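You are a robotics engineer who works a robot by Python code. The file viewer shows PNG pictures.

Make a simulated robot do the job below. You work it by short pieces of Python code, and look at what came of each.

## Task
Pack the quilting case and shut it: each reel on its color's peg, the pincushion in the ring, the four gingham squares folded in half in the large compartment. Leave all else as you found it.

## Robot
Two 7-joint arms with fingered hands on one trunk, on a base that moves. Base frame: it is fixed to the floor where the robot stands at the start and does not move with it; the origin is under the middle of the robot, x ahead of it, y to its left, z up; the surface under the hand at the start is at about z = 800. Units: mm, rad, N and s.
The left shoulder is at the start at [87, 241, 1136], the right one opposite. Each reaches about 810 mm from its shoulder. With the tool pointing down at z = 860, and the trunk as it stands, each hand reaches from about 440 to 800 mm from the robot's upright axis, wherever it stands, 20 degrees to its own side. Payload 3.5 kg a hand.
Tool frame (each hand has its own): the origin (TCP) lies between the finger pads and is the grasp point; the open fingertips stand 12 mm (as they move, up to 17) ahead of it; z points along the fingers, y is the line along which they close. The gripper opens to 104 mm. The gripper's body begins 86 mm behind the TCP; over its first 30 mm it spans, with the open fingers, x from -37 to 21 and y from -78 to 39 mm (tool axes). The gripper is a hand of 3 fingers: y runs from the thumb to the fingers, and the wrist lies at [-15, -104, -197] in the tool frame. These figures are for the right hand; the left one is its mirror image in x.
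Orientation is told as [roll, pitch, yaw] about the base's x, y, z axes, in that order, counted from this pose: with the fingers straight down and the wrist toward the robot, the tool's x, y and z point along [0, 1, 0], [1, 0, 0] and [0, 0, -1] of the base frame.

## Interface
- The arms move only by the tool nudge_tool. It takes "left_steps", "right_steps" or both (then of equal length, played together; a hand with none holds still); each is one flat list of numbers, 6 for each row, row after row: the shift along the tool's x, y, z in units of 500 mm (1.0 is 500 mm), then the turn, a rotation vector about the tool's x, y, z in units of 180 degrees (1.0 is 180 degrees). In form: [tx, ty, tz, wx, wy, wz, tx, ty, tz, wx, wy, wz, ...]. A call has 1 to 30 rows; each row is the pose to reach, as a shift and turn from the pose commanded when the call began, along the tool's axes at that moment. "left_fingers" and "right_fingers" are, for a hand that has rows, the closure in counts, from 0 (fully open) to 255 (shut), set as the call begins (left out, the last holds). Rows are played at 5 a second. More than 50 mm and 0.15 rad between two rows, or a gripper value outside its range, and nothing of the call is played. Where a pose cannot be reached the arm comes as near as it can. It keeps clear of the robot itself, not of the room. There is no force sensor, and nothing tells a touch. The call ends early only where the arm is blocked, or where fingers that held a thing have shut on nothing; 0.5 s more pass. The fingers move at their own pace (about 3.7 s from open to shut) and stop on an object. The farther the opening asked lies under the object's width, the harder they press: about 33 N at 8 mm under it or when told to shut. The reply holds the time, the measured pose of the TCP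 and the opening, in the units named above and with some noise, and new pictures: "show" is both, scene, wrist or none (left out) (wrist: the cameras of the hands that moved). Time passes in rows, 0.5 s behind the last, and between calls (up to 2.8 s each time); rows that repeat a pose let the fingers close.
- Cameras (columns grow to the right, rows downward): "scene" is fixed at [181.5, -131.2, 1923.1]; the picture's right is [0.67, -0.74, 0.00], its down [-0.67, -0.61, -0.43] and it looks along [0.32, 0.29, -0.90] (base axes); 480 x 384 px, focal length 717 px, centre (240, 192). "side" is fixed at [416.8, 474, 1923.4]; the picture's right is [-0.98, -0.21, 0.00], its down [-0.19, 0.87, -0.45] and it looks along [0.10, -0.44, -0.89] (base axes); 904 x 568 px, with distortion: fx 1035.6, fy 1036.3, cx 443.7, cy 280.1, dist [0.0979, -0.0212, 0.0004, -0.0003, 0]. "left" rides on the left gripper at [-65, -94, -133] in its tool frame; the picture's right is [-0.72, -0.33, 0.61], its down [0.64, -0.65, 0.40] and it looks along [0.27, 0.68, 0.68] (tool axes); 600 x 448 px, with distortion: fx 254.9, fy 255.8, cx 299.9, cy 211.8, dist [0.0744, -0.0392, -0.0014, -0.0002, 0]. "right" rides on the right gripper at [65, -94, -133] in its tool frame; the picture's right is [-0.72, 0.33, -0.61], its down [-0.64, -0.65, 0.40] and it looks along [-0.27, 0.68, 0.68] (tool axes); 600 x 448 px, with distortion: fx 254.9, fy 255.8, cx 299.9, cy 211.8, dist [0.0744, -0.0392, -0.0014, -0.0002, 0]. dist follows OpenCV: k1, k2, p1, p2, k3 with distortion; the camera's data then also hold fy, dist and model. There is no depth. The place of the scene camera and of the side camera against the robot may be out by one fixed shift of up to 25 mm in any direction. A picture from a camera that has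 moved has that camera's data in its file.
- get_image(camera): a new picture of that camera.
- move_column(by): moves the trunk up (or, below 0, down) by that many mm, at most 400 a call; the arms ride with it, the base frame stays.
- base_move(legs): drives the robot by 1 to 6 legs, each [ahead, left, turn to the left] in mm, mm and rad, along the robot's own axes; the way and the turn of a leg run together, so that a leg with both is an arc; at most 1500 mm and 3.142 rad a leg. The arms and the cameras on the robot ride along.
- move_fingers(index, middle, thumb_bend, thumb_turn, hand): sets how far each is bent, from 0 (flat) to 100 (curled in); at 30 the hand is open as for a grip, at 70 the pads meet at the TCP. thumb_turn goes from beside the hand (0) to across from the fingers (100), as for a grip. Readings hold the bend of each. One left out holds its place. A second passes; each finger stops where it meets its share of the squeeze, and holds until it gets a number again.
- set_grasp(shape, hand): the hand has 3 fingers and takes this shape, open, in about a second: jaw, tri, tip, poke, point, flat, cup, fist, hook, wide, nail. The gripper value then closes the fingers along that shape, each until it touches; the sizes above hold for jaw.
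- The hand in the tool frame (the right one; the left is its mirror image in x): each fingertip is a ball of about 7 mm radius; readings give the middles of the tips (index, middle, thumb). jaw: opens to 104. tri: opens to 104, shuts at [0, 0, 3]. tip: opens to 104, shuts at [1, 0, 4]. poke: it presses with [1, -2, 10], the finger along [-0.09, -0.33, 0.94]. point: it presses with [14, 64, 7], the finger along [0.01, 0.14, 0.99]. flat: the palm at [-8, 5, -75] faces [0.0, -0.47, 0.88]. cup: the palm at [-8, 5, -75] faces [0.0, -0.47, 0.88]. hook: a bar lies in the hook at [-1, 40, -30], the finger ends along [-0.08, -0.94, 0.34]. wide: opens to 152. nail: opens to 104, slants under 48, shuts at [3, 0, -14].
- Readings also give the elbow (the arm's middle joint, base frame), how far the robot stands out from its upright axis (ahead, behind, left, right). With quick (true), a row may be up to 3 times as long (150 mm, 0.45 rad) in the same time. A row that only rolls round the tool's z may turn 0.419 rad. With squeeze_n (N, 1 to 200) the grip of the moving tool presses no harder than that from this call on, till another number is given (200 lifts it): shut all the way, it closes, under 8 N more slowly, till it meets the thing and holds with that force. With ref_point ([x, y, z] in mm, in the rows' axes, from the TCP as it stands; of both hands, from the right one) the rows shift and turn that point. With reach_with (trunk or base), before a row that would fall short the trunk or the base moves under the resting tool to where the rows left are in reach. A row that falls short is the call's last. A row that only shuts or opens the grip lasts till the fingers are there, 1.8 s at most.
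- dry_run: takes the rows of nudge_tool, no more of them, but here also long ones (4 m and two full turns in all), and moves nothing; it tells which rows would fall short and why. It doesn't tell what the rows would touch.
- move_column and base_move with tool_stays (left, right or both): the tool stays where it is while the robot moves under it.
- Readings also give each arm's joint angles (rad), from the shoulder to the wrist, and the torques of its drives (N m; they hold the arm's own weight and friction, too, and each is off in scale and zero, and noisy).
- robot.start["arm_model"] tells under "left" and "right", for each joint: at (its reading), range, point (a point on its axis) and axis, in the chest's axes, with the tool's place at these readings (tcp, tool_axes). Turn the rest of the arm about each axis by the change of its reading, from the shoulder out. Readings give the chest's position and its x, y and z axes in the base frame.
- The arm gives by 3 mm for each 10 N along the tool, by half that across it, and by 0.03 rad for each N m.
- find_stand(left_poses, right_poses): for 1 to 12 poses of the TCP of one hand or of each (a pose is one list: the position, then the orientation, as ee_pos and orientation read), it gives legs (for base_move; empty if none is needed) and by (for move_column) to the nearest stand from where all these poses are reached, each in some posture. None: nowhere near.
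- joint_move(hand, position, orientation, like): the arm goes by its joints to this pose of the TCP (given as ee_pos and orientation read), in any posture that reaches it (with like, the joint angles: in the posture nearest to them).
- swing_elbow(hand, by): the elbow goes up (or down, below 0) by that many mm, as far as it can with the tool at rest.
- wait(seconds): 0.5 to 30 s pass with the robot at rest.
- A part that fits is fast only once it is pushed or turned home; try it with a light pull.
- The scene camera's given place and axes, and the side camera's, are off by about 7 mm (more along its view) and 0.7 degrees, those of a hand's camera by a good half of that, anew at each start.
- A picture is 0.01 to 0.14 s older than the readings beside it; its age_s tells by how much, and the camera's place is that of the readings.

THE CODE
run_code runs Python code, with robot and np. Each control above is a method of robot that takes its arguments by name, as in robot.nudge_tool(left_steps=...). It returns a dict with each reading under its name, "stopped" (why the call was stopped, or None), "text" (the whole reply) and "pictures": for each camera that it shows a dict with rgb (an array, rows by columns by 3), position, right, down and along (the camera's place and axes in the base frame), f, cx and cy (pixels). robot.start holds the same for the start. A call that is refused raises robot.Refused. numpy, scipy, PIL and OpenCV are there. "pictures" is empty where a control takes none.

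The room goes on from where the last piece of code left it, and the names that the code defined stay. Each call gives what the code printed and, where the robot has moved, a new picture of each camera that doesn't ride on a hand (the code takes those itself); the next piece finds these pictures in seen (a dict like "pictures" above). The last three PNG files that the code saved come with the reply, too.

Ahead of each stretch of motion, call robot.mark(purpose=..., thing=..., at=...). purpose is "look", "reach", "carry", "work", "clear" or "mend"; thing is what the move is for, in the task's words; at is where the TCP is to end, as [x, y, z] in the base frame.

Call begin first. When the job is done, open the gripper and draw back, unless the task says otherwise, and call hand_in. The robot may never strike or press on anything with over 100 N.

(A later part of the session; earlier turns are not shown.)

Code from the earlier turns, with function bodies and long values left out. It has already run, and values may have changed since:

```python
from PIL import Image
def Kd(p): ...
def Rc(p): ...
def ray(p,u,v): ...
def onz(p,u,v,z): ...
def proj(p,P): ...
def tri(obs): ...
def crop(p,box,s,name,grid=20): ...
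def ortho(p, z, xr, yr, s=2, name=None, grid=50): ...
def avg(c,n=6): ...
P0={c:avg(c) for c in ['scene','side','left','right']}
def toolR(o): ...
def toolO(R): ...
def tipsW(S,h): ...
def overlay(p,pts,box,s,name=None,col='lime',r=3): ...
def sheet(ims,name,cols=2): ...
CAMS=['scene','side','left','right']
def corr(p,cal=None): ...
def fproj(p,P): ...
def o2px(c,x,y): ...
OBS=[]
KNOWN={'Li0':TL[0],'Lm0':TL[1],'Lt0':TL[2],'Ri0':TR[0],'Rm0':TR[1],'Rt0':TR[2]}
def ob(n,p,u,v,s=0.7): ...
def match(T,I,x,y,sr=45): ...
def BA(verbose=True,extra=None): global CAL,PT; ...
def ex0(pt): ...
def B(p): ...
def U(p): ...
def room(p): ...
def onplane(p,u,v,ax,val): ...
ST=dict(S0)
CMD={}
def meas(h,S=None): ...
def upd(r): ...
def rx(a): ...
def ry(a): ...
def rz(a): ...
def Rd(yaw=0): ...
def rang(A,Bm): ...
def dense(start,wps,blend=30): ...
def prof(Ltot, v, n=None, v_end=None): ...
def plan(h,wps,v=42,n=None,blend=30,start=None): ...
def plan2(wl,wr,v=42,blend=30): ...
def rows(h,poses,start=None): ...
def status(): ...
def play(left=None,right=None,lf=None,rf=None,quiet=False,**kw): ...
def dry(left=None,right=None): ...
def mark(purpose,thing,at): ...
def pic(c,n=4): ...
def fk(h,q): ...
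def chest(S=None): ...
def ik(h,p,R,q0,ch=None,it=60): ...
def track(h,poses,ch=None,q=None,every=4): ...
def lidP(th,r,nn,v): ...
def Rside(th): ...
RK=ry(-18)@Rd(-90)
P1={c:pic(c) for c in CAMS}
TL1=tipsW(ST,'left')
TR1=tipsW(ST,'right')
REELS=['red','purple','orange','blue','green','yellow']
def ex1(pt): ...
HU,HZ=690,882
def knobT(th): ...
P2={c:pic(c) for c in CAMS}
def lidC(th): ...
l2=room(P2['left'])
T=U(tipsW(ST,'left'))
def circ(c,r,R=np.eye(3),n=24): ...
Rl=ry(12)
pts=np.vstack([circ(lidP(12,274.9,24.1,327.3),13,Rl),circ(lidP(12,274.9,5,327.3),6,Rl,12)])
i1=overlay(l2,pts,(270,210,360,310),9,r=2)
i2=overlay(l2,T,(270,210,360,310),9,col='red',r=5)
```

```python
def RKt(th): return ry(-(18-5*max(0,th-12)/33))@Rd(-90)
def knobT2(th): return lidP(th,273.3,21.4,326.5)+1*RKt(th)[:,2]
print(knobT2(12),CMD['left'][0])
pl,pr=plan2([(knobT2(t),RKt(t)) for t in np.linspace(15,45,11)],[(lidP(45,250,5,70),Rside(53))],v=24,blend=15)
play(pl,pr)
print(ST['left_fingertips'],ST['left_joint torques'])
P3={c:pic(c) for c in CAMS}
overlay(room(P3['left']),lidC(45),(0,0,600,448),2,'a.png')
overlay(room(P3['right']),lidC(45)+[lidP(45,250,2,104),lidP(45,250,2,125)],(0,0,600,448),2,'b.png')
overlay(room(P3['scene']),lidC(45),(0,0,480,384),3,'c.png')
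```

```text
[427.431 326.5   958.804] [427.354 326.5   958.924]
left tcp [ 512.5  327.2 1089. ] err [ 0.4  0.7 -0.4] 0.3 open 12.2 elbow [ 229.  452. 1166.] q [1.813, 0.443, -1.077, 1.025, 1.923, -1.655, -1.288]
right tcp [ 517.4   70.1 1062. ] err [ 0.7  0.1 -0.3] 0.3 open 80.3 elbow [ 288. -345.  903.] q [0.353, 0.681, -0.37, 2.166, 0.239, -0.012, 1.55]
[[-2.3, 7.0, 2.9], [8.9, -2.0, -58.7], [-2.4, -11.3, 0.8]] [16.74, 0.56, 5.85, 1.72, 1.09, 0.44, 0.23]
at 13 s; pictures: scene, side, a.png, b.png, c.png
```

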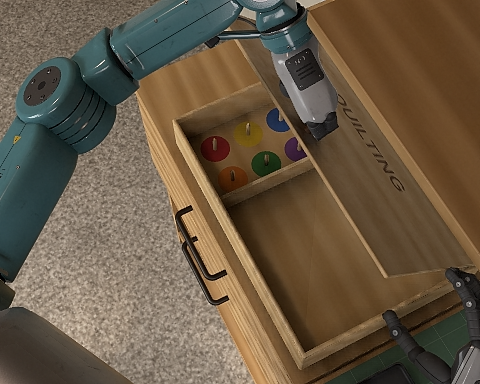

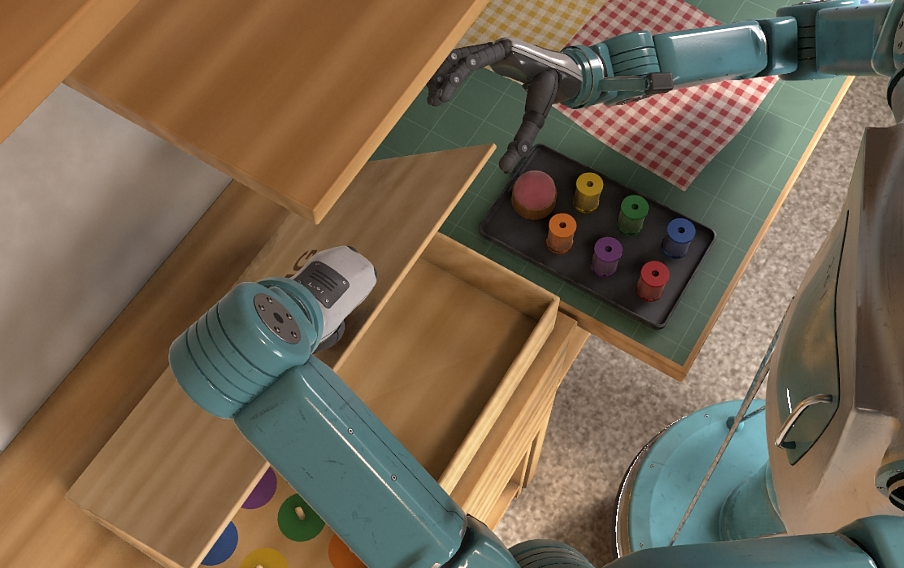

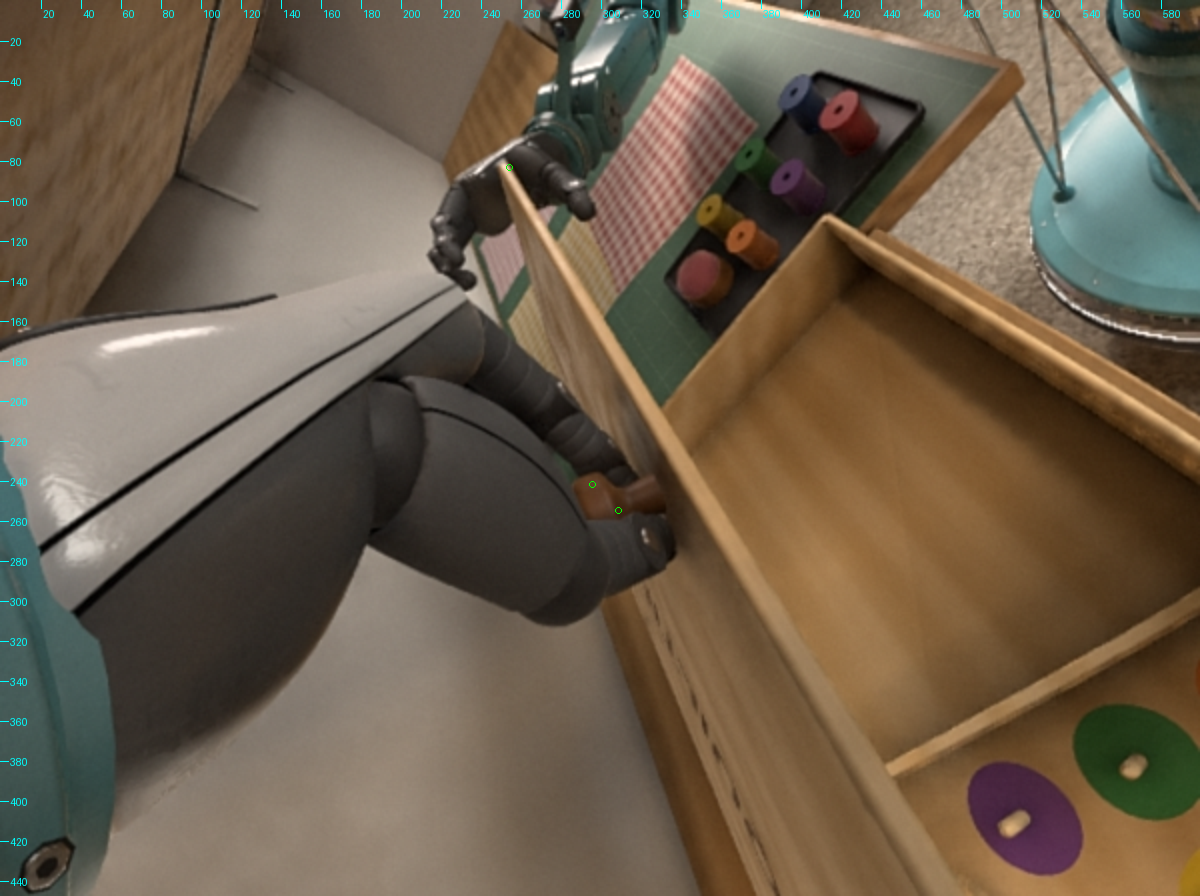

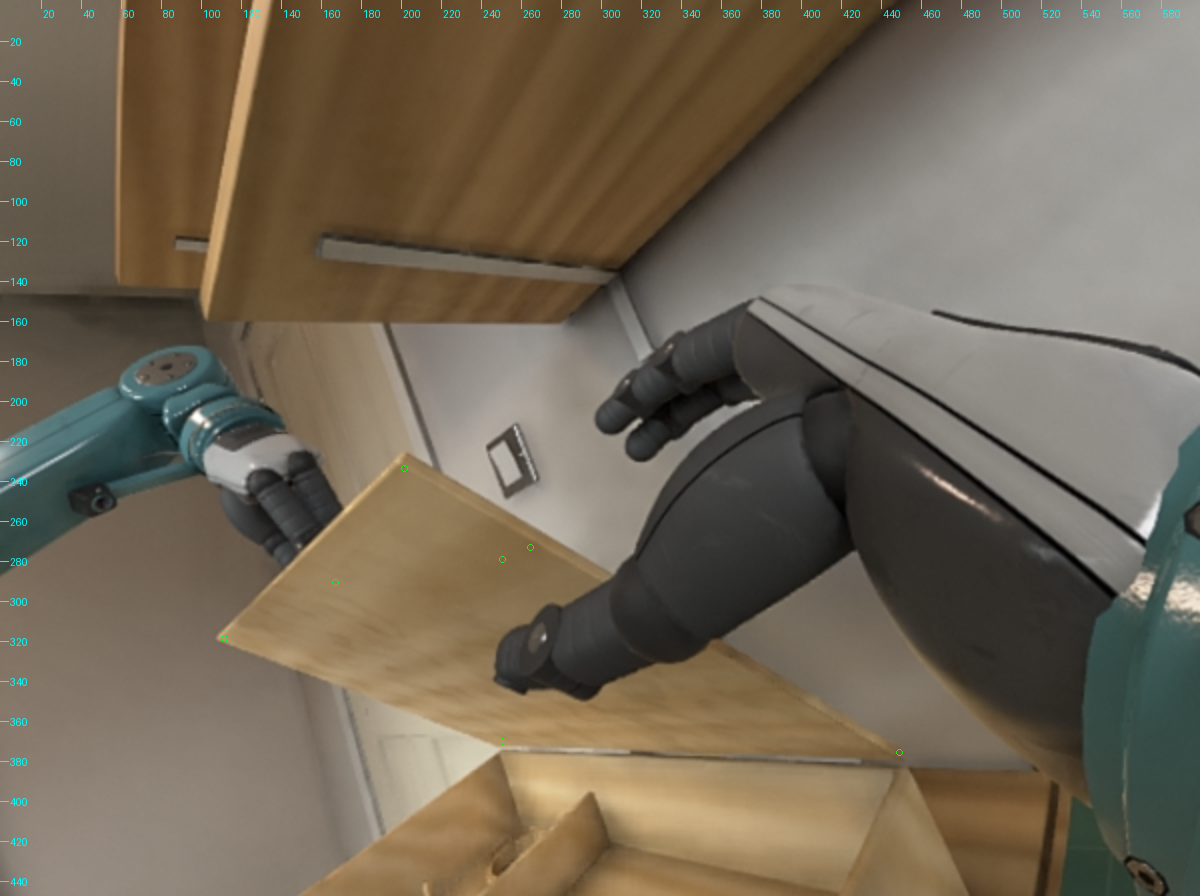

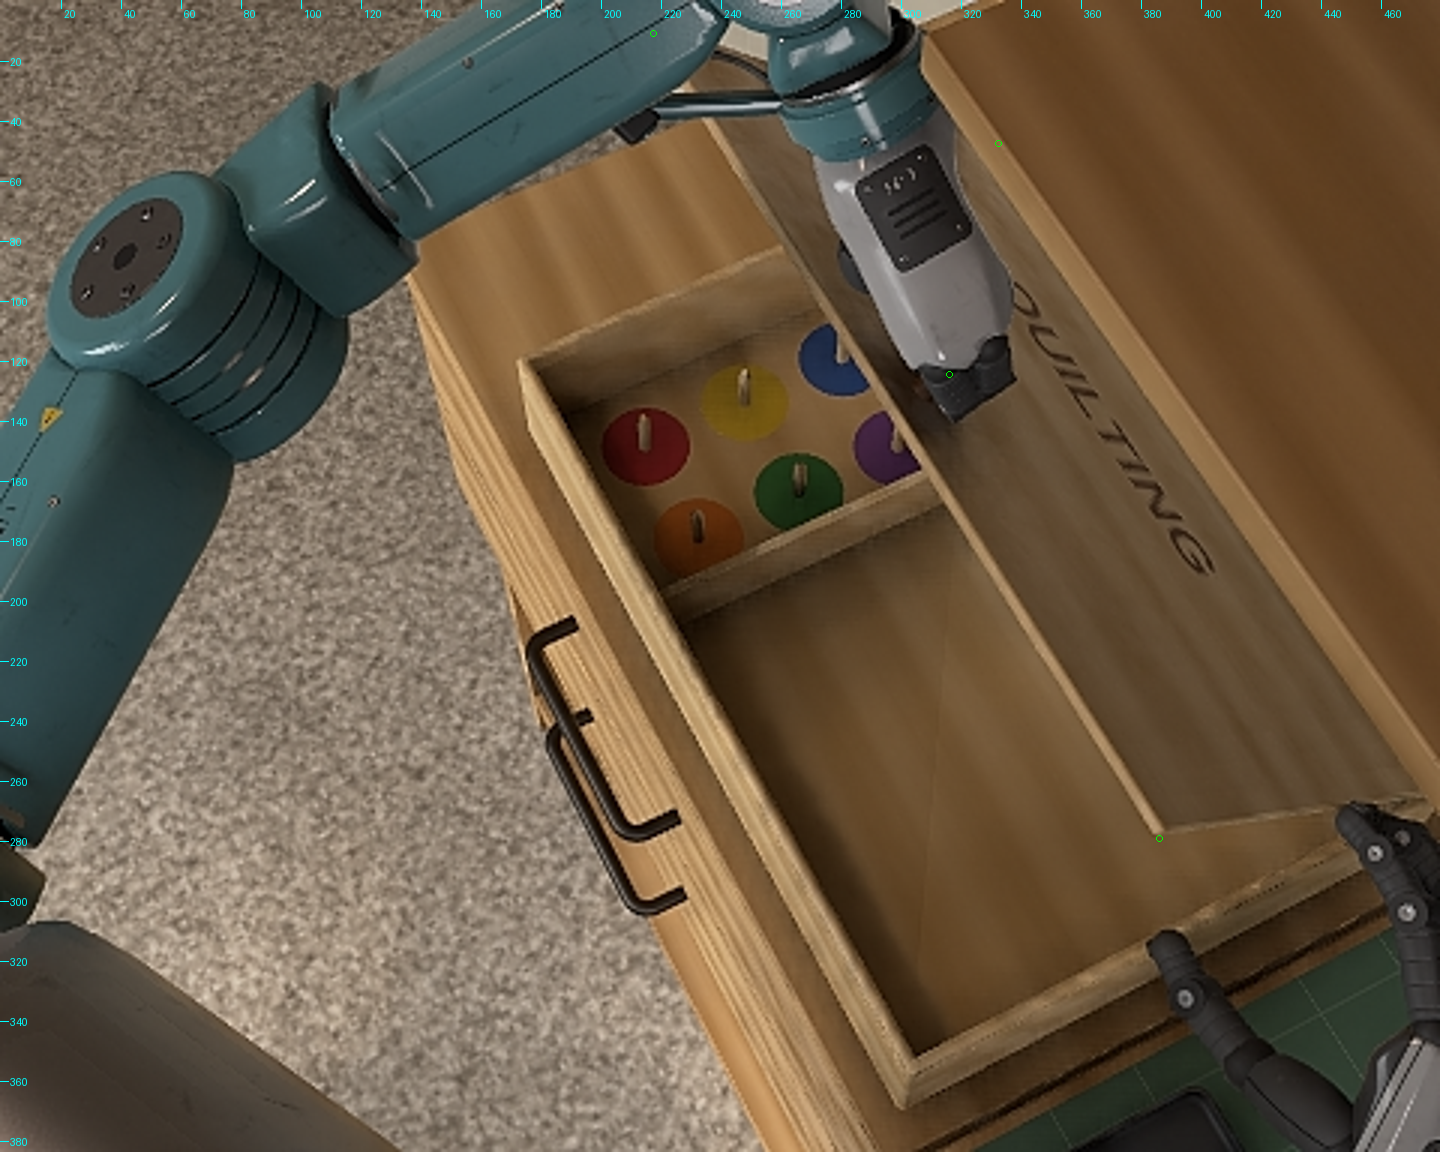

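```python
s3,d3,l3,r3=[room(P3[c]) for c in CAMS]
sheet([overlay(r3,[],(180,210,240,270),10),overlay(r3,[],(420,355,480,415),10),overlay(d3,[],(465,120,525,180),10),overlay(l3,[],(225,55,285,115),10),overlay(s3,[],(360,250,420,310),10),overlay(d3,[],(45,470,105,530),10)],'a.png',3)
X,e=tri([(r3,202,226.5),(d3,494,144.5),(l3,250,81),(s3,387,277)]);print(X,e,np.degrees(np.arctan2(X[2]-HZ,HU-X[0])),np.hypot(X[2]-HZ,HU-X[0]))
```

```text
[ 479.233  103.831 1105.248] [array([-1.5,  0.4]), array([-0.6, -0.4]), array([-0. ,  0.4]), array([0.2, 0.4])] 46.64712545855796 307.02189892249334
at 13 s; pictures: a.png
```

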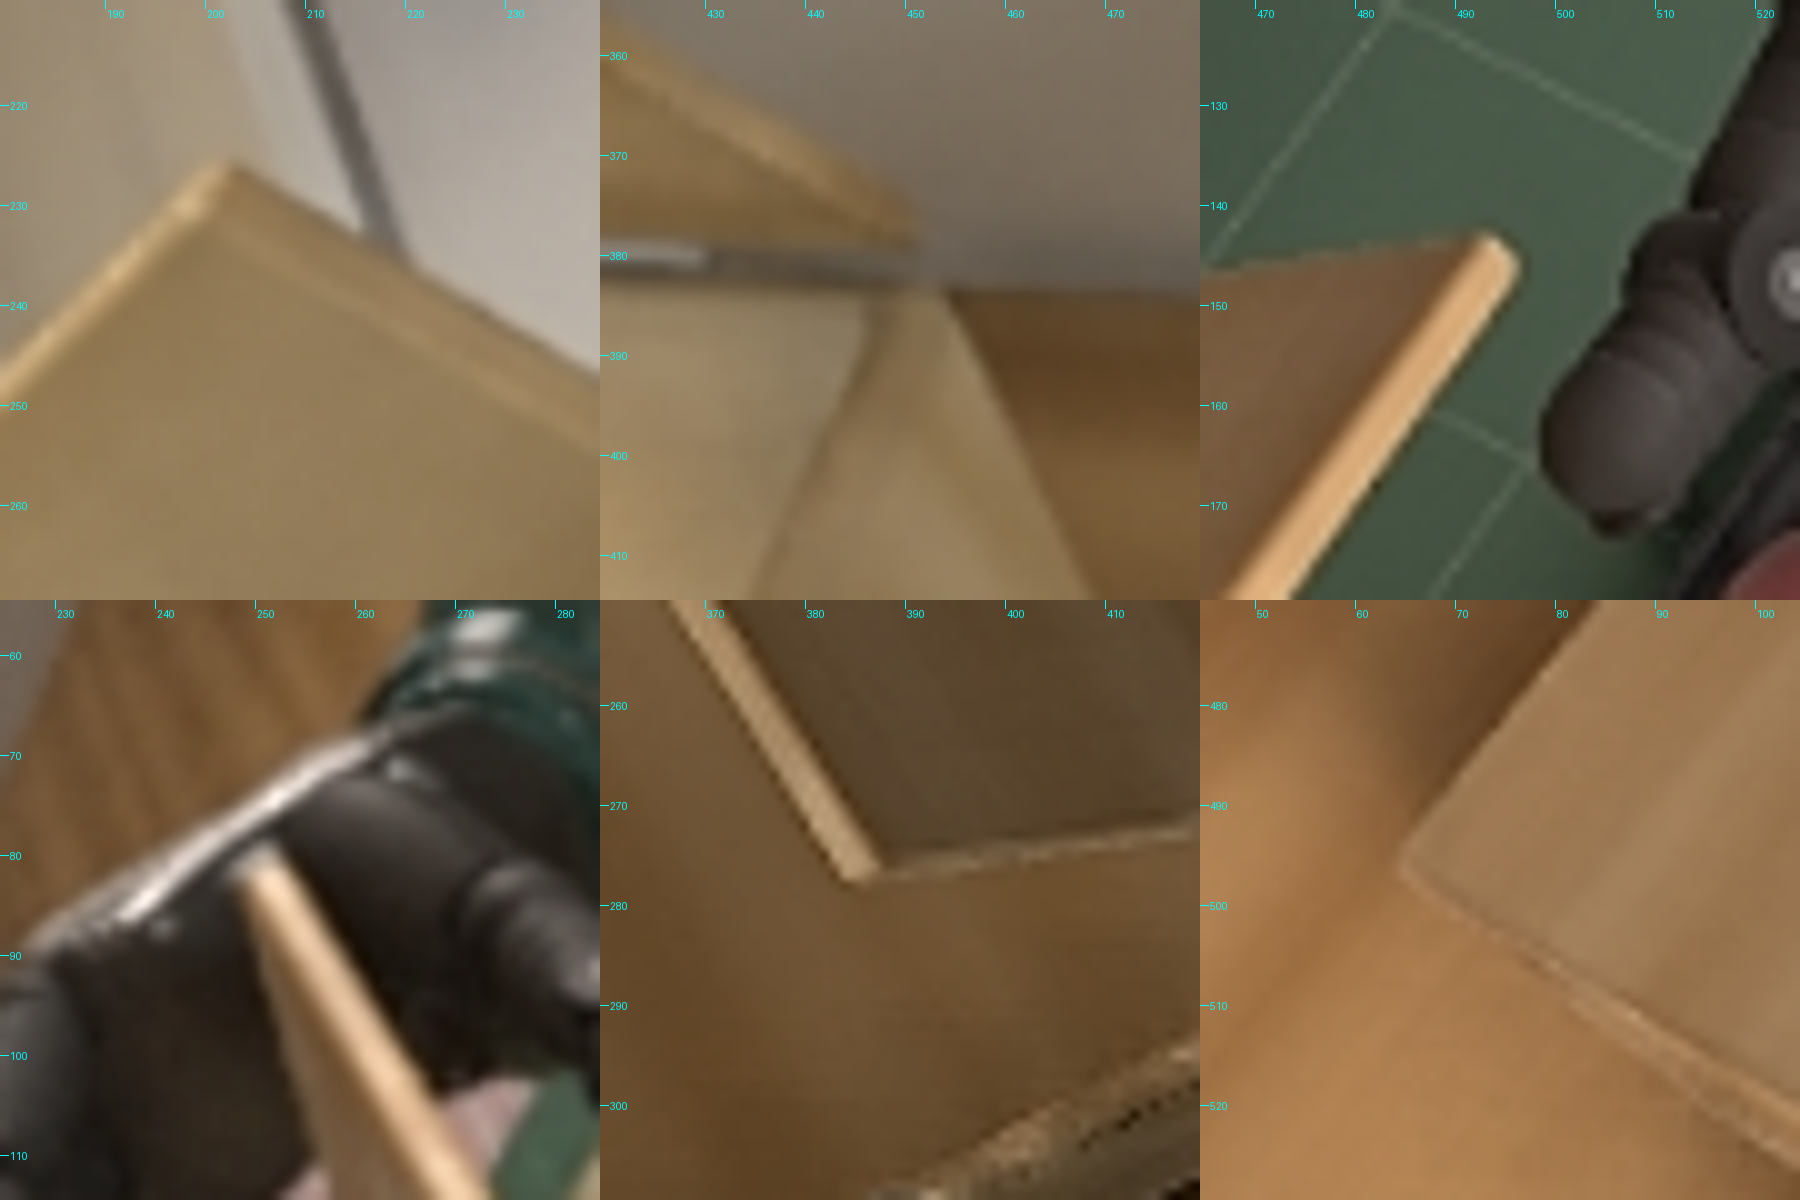

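```python
HU,HZ=694,882
mark('reach','lid of the quilting case',lidP(45.5,252,5.5,124))
play(right=plan('right',[(lidP(45.5,252,5.5,124),Rside(51))],v=22),rf=150)
play(right=[CMD['right']],rf=218,squeeze_n=15)
print(ST['right_fingertips'])
P4={c:pic(c,2) for c in ['left','right']}
overlay(room(P4['left']),U(tipsW(ST,'right')),(180,30,380,200),5,'a.png')
overlay(room(P4['right']),U(tipsW(ST,'right')),(100,120,450,420),3,'b.png')
```

```text
left tcp [ 512.9  327.1 1089.2] err [ 0.8  0.6 -0.2] 0.4 open 11.9 elbow [ 229.  452. 1166.] q [1.815, 0.443, -1.075, 1.026, 1.922, -1.655, -1.286]
right tcp [ 521.9  123.9 1065.4] err [ 0.6 -0.1 -0.2] 0.2 open 40.3 elbow [ 308. -294.  888.] q [0.487, 0.527, -0.485, 2.075, 0.183, -0.063, 1.475]
left tcp [ 512.9  327.1 1089.4] err [ 0.8  0.6 -0. ] 0.4 open 11.9 elbow [ 229.  452. 1166.] q [1.815, 0.443, -1.077, 1.025, 1.922, -1.655, -1.286]
right tcp [ 521.8  124.  1065.7] err [0.5 0.  0.1] 0.2 open 14.4 elbow [ 308. -294.  888.] q [0.487, 0.527, -0.485, 2.075, 0.183, -0.063, 1.475]
[[5.8, 14.7, 4.0], [-11.3, 14.7, 4.3], [-0.3, -14.6, 2.0]]
at 16 s; pictures: scene, side, a.png, b.png
```

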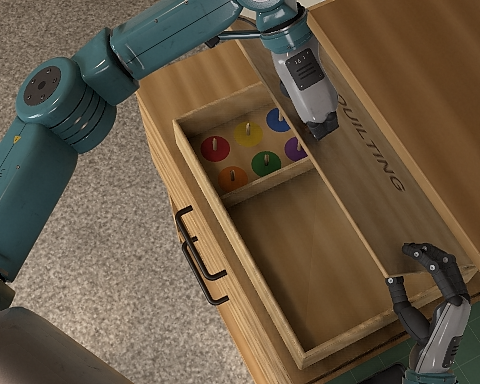

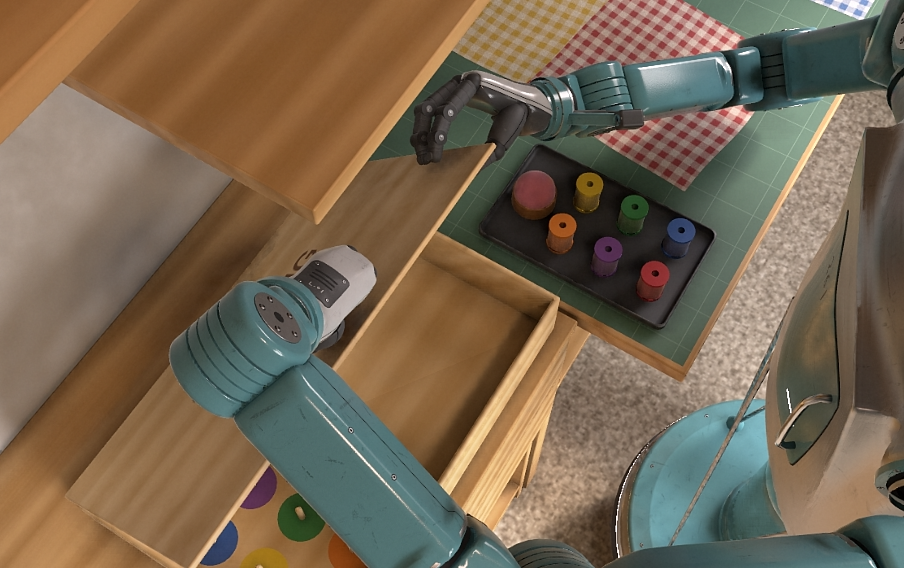

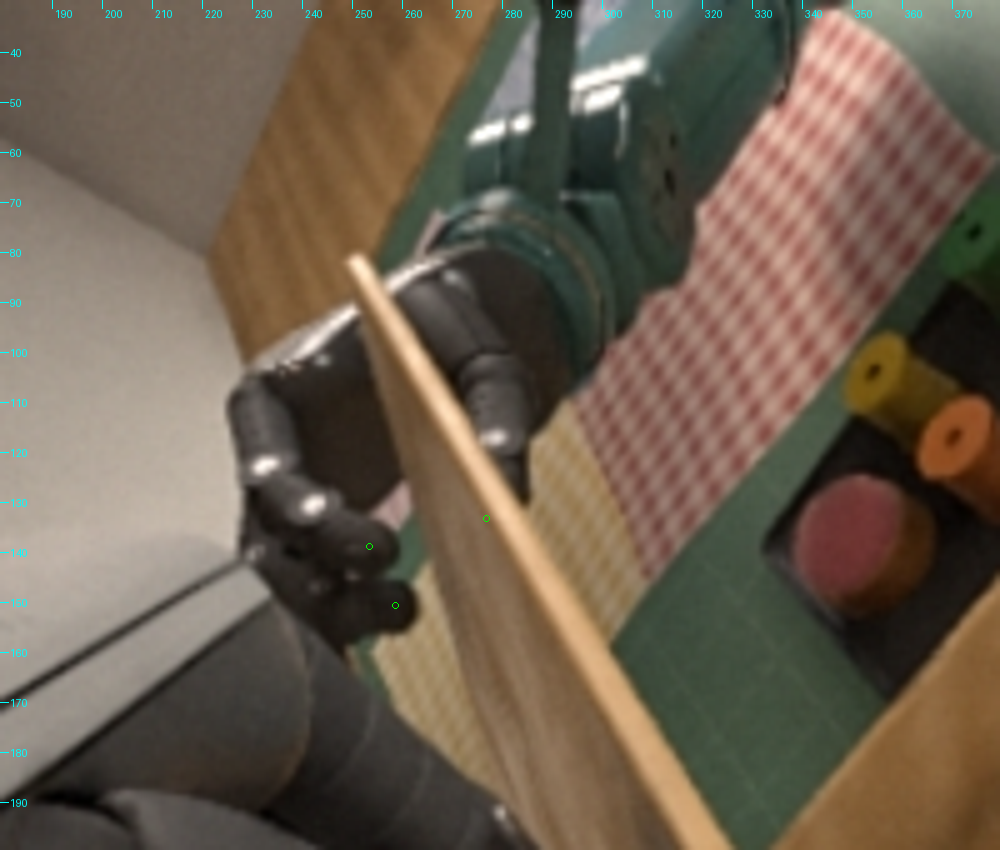

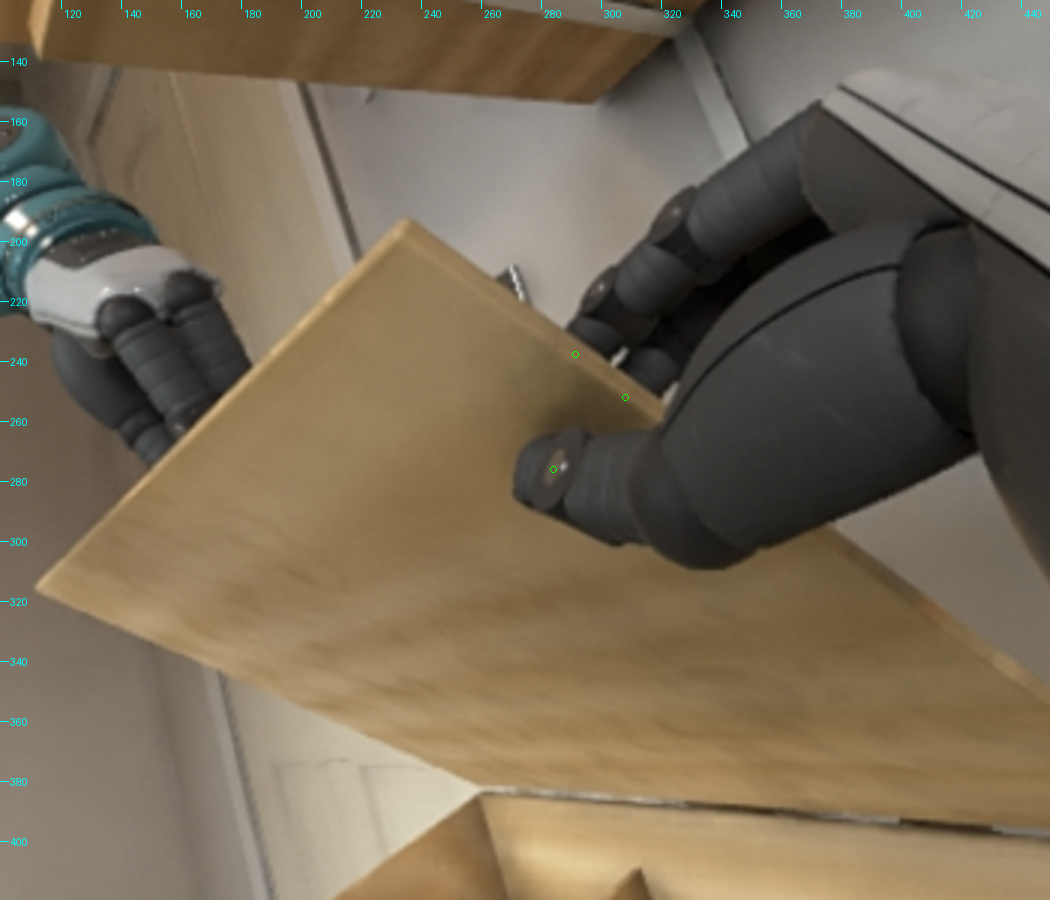

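```python
for z in (806,):
    ortho(s3,z,(370,700),(90,570),2.5,'a.png'); ortho(l3,z,(370,700),(90,570),2.5,'b.png')
print(tri([(s3,265.5,163.5),(l3,568,380),(d3,302,517)]),tri([(s3,299,148.5),(l3,511,408)]))
print(tri([(s3,266,154.5),(l3,563,385.5),(d3,299,510)]))
```

```text
(array([505.256, 437.304, 805.213]), [array([0.1, 0.1]), array([ 1.2, -0. ]), array([-0.5, -0.6])]) (array([571.069, 437.28 , 804.444]), [array([-0.1,  0. ]), array([-0.1,  0.1])])
(array([504.928, 437.42 , 837.447]), [array([-0.1,  0.1]), array([ 1.6, -0.5]), array([-1.2, -0.9])])
at 16 s; pictures: a.png, b.png
```

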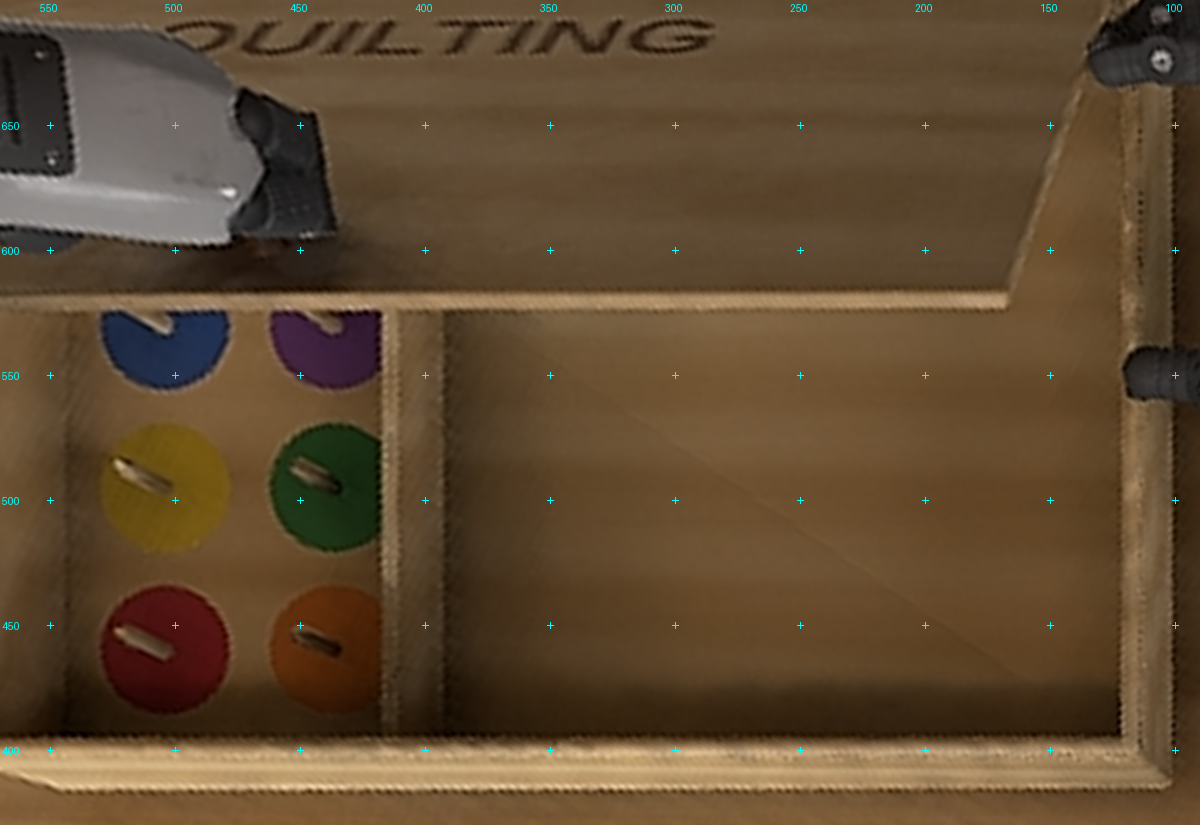

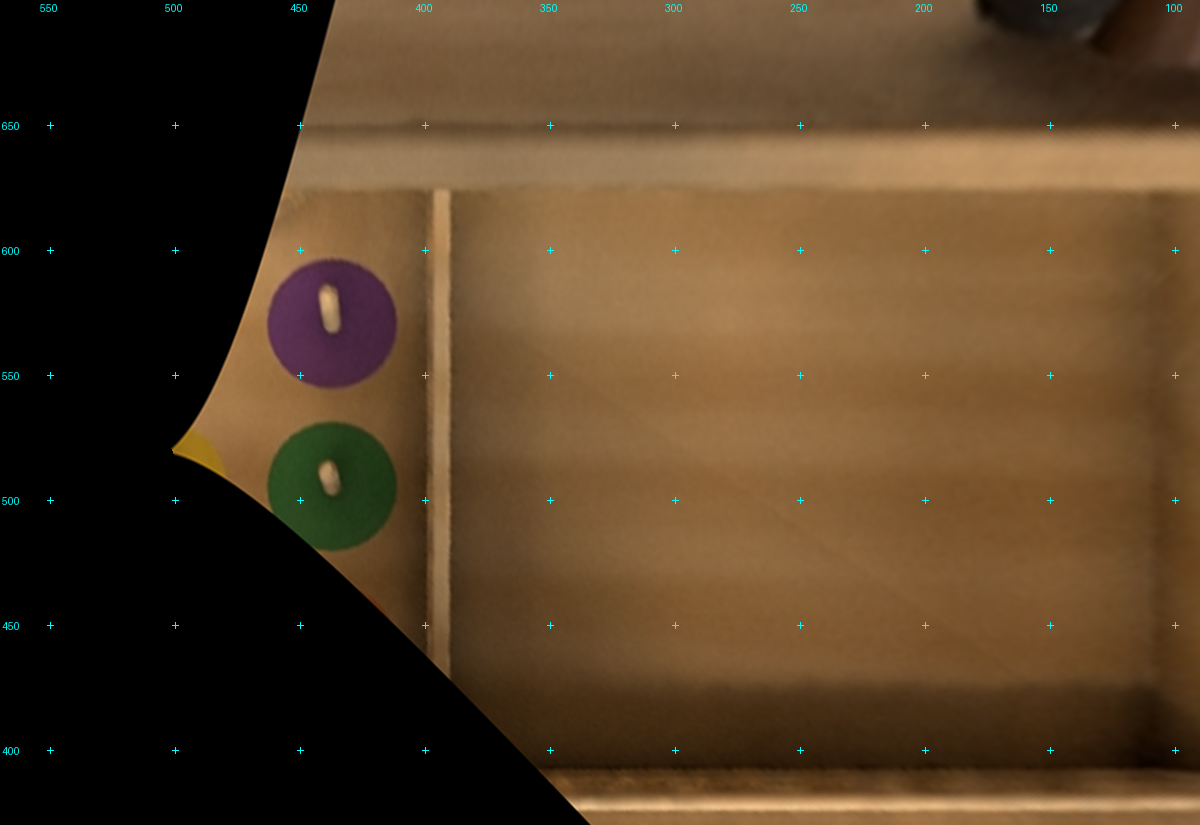

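```python
def inframe(p,o,R):
    q=dict(p); q['position']=R.T@(p['position']-o)
    for k in ('right','down','along'): q[k]=R.T@p[k]
    return q
P4['scene']=pic('scene');P4['side']=pic('side')
def profile(p,pose,name,x=0):
    o,R=pose; M=np.stack([-R[:,2],R[:,1],R[:,0]],1)  # up=-z, left=y, normal=x
    ortho(inframe(p,o,M),x,(-30,200),(-150,110),3.2,name,grid=20); return Image.open(name).copy()
a=profile(room(P4['scene']),meas('right'),'t.png',3); b=profile(room(P4['side']),meas('right'),'t.png',3)
pose3=(np.array([517.4,70.1,1062]),Rside(53))
c=profile(s3,pose3,'t.png',3); d=profile(d3,pose3,'t.png',3)
sheet([a,b,c,d],'a.png')
```

```text
at 16 s; pictures: t.png, a.png
```

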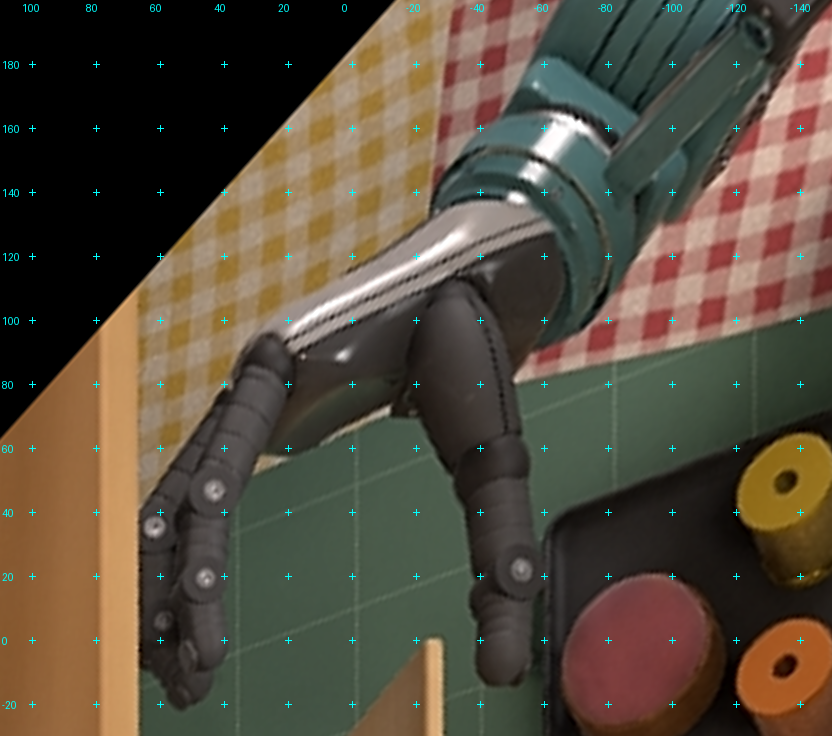

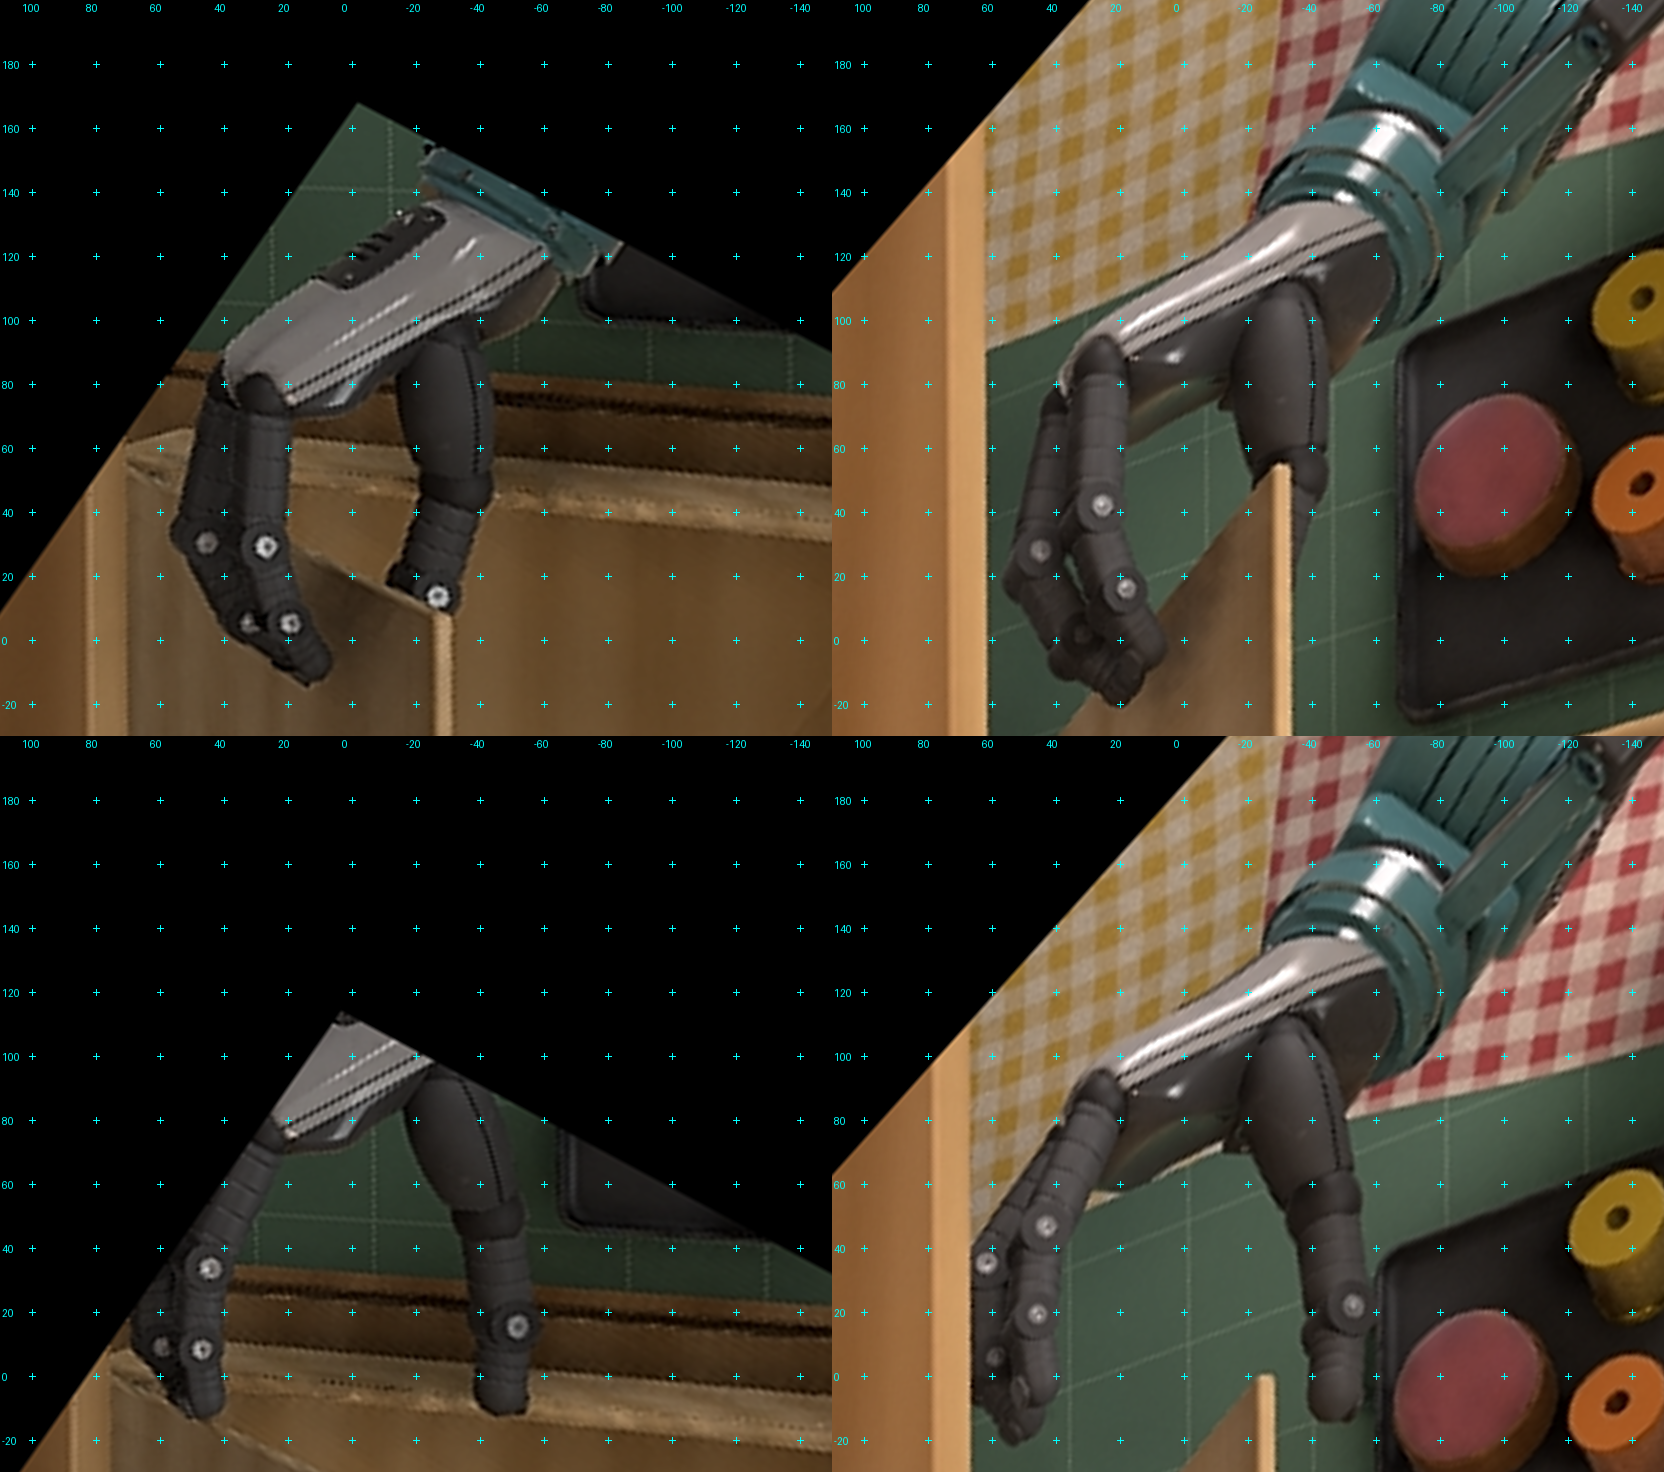

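```python
mark('clear','knob of the quilting case lid',[400,370,1090])
play(left=[CMD['left']],lf=135,quiet=True)
p0=CMD['left'][0]
mark('work','lid of the quilting case',lidP(91,252,5.5,124))
pl=plan('left',[(p0+[-28,0,42],CMD['left'][1]),(p0+[-75,8,42],ry(-13)@Rd(-85)),([400,370,1090],Rd(-45))],v=30,blend=20)
n=len(pl)
pr=[CMD['right']]*4+plan('right',[(lidP(t,252,5.5,124),Rside(t+5.5*(91-t)/45.5)) for t in np.linspace(48,91,14)],n=n-4,blend=10)
print(n)
play(pl,pr)
P5={c:pic(c) for c in CAMS}
def lidC(th): return [lidP(th,r,5,v) for r in (308,3) for v in (104,549.5)]
overlay(room(P5['left']),lidC(91),(0,0,600,448),2,'a.png')
overlay(room(P5['right']),lidC(91),(0,0,600,448),2,'b.png')
```

```text
14
left tcp [ 400.   370.1 1090.1] err [0.  0.1 0.1] 0.2 open 49.3 elbow [ 106.  539. 1154.] q [1.778, 0.948, -1.087, 1.737, 1.861, -1.442, -0.279]
right tcp [ 703.6  123.7 1134.5] err [-0.3 -0.3  0.6] 0.3 open 16.2 elbow [ 433. -275. 1021.] q [1.204, 0.644, -0.752, 1.559, 0.97, -0.419, 1.689]
at 21 s; pictures: scene, side, a.png, b.png
```

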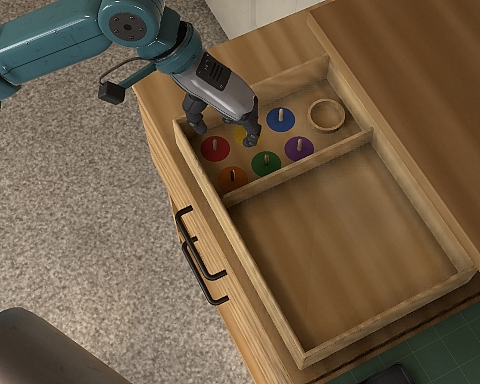

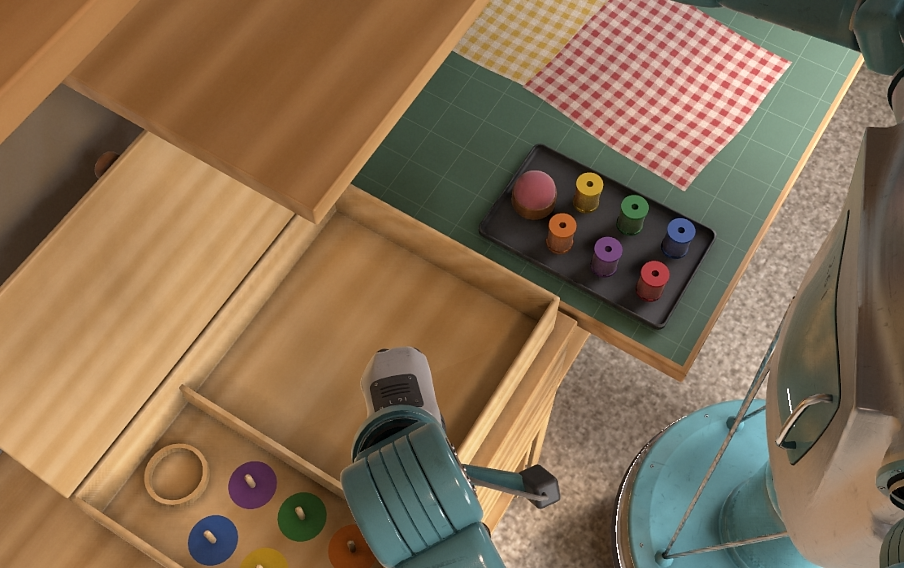

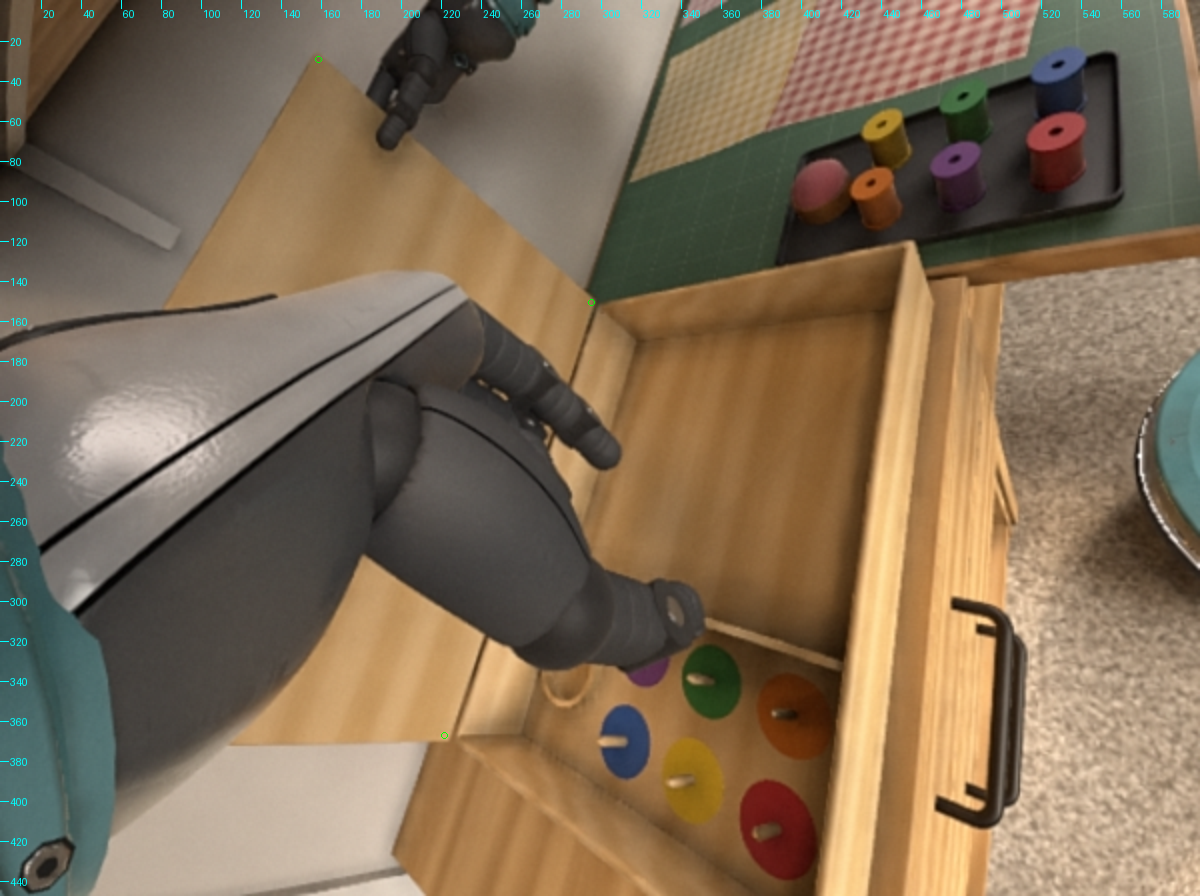

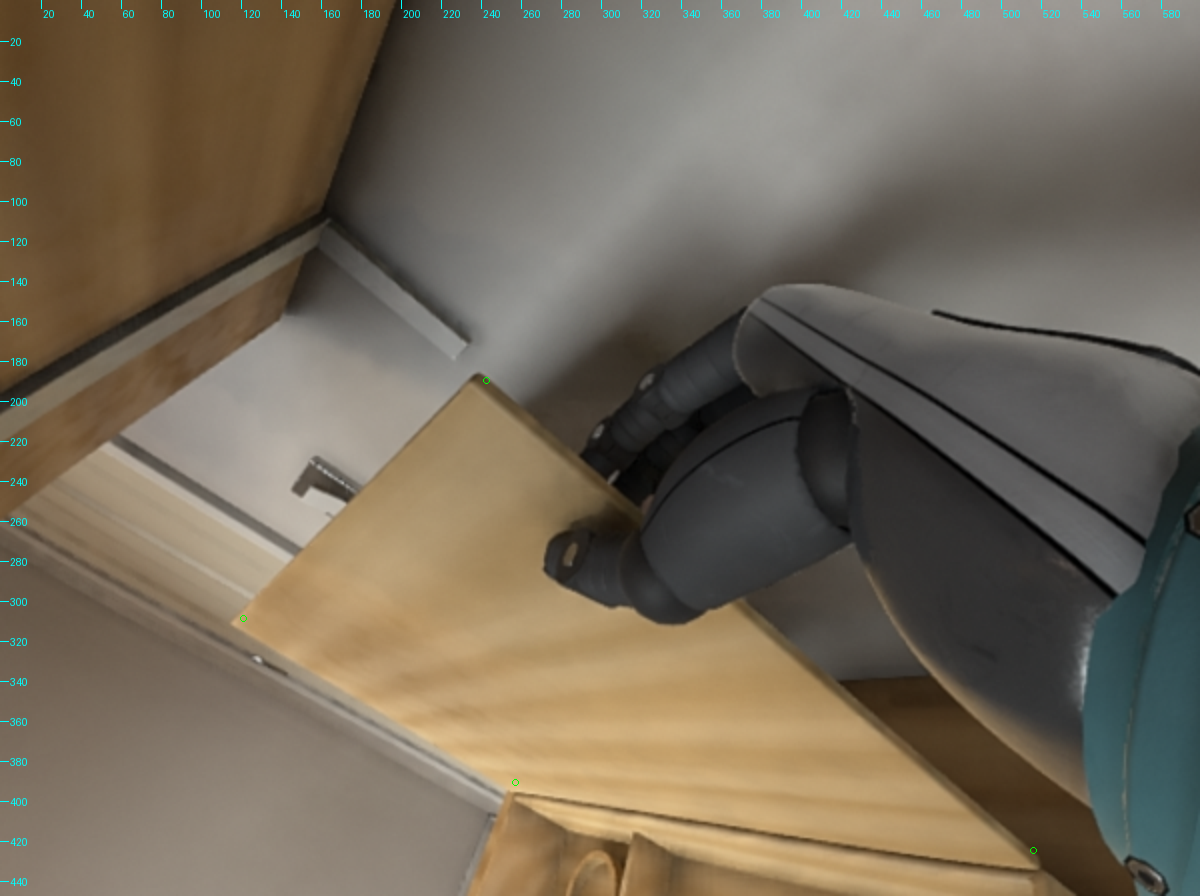

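```python
s5,d5,l5,r5=[room(P5[c]) for c in CAMS]
print(ST['right_fingertips'],ST['right_bend'],ST['right_joint torques'])
def lidang(X): return round(float(np.degrees(np.arctan2(X[2]-HZ,HU-X[0]))),1),round(float(np.hypot(X[2]-HZ,HU-X[0])),1)
X,e=tri([(r5,238,186),(l5,157.5,27)]);print(X,e,lidang(X))
X=onplane(r5,115,310.5,1,549.5);print(X,lidang(X))
sheet([overlay(r5,[],(210,160,270,220),10),overlay(l5,[],(130,0,190,60),10),overlay(r5,[],(490,395,550,448),10),overlay(d5,[],(45,470,105,530),10)],'a.png')
ortho(d5,805.5,(370,720),(90,570),3,'b.png');ortho(s5,805.5,(370,720),(90,570),3,'c.png')
```

```text
[[5.8, 14.7, 4.0], [-11.3, 14.7, 4.3], [0.1, -15.1, 2.9]] [65.0, 64.0, 63.0, 100.0] [13.43, 1.53, 5.72, 2.21, -0.21, 0.72, -0.12]
[ 703.406  102.913 1192.68 ] [array([0.7, 0.6]), array([-0.4, -0.3])] (91.7, 310.8)
[ 698.329  549.5   1195.591] (90.8, 313.6)
at 21 s; pictures: a.png, b.png, c.png
```

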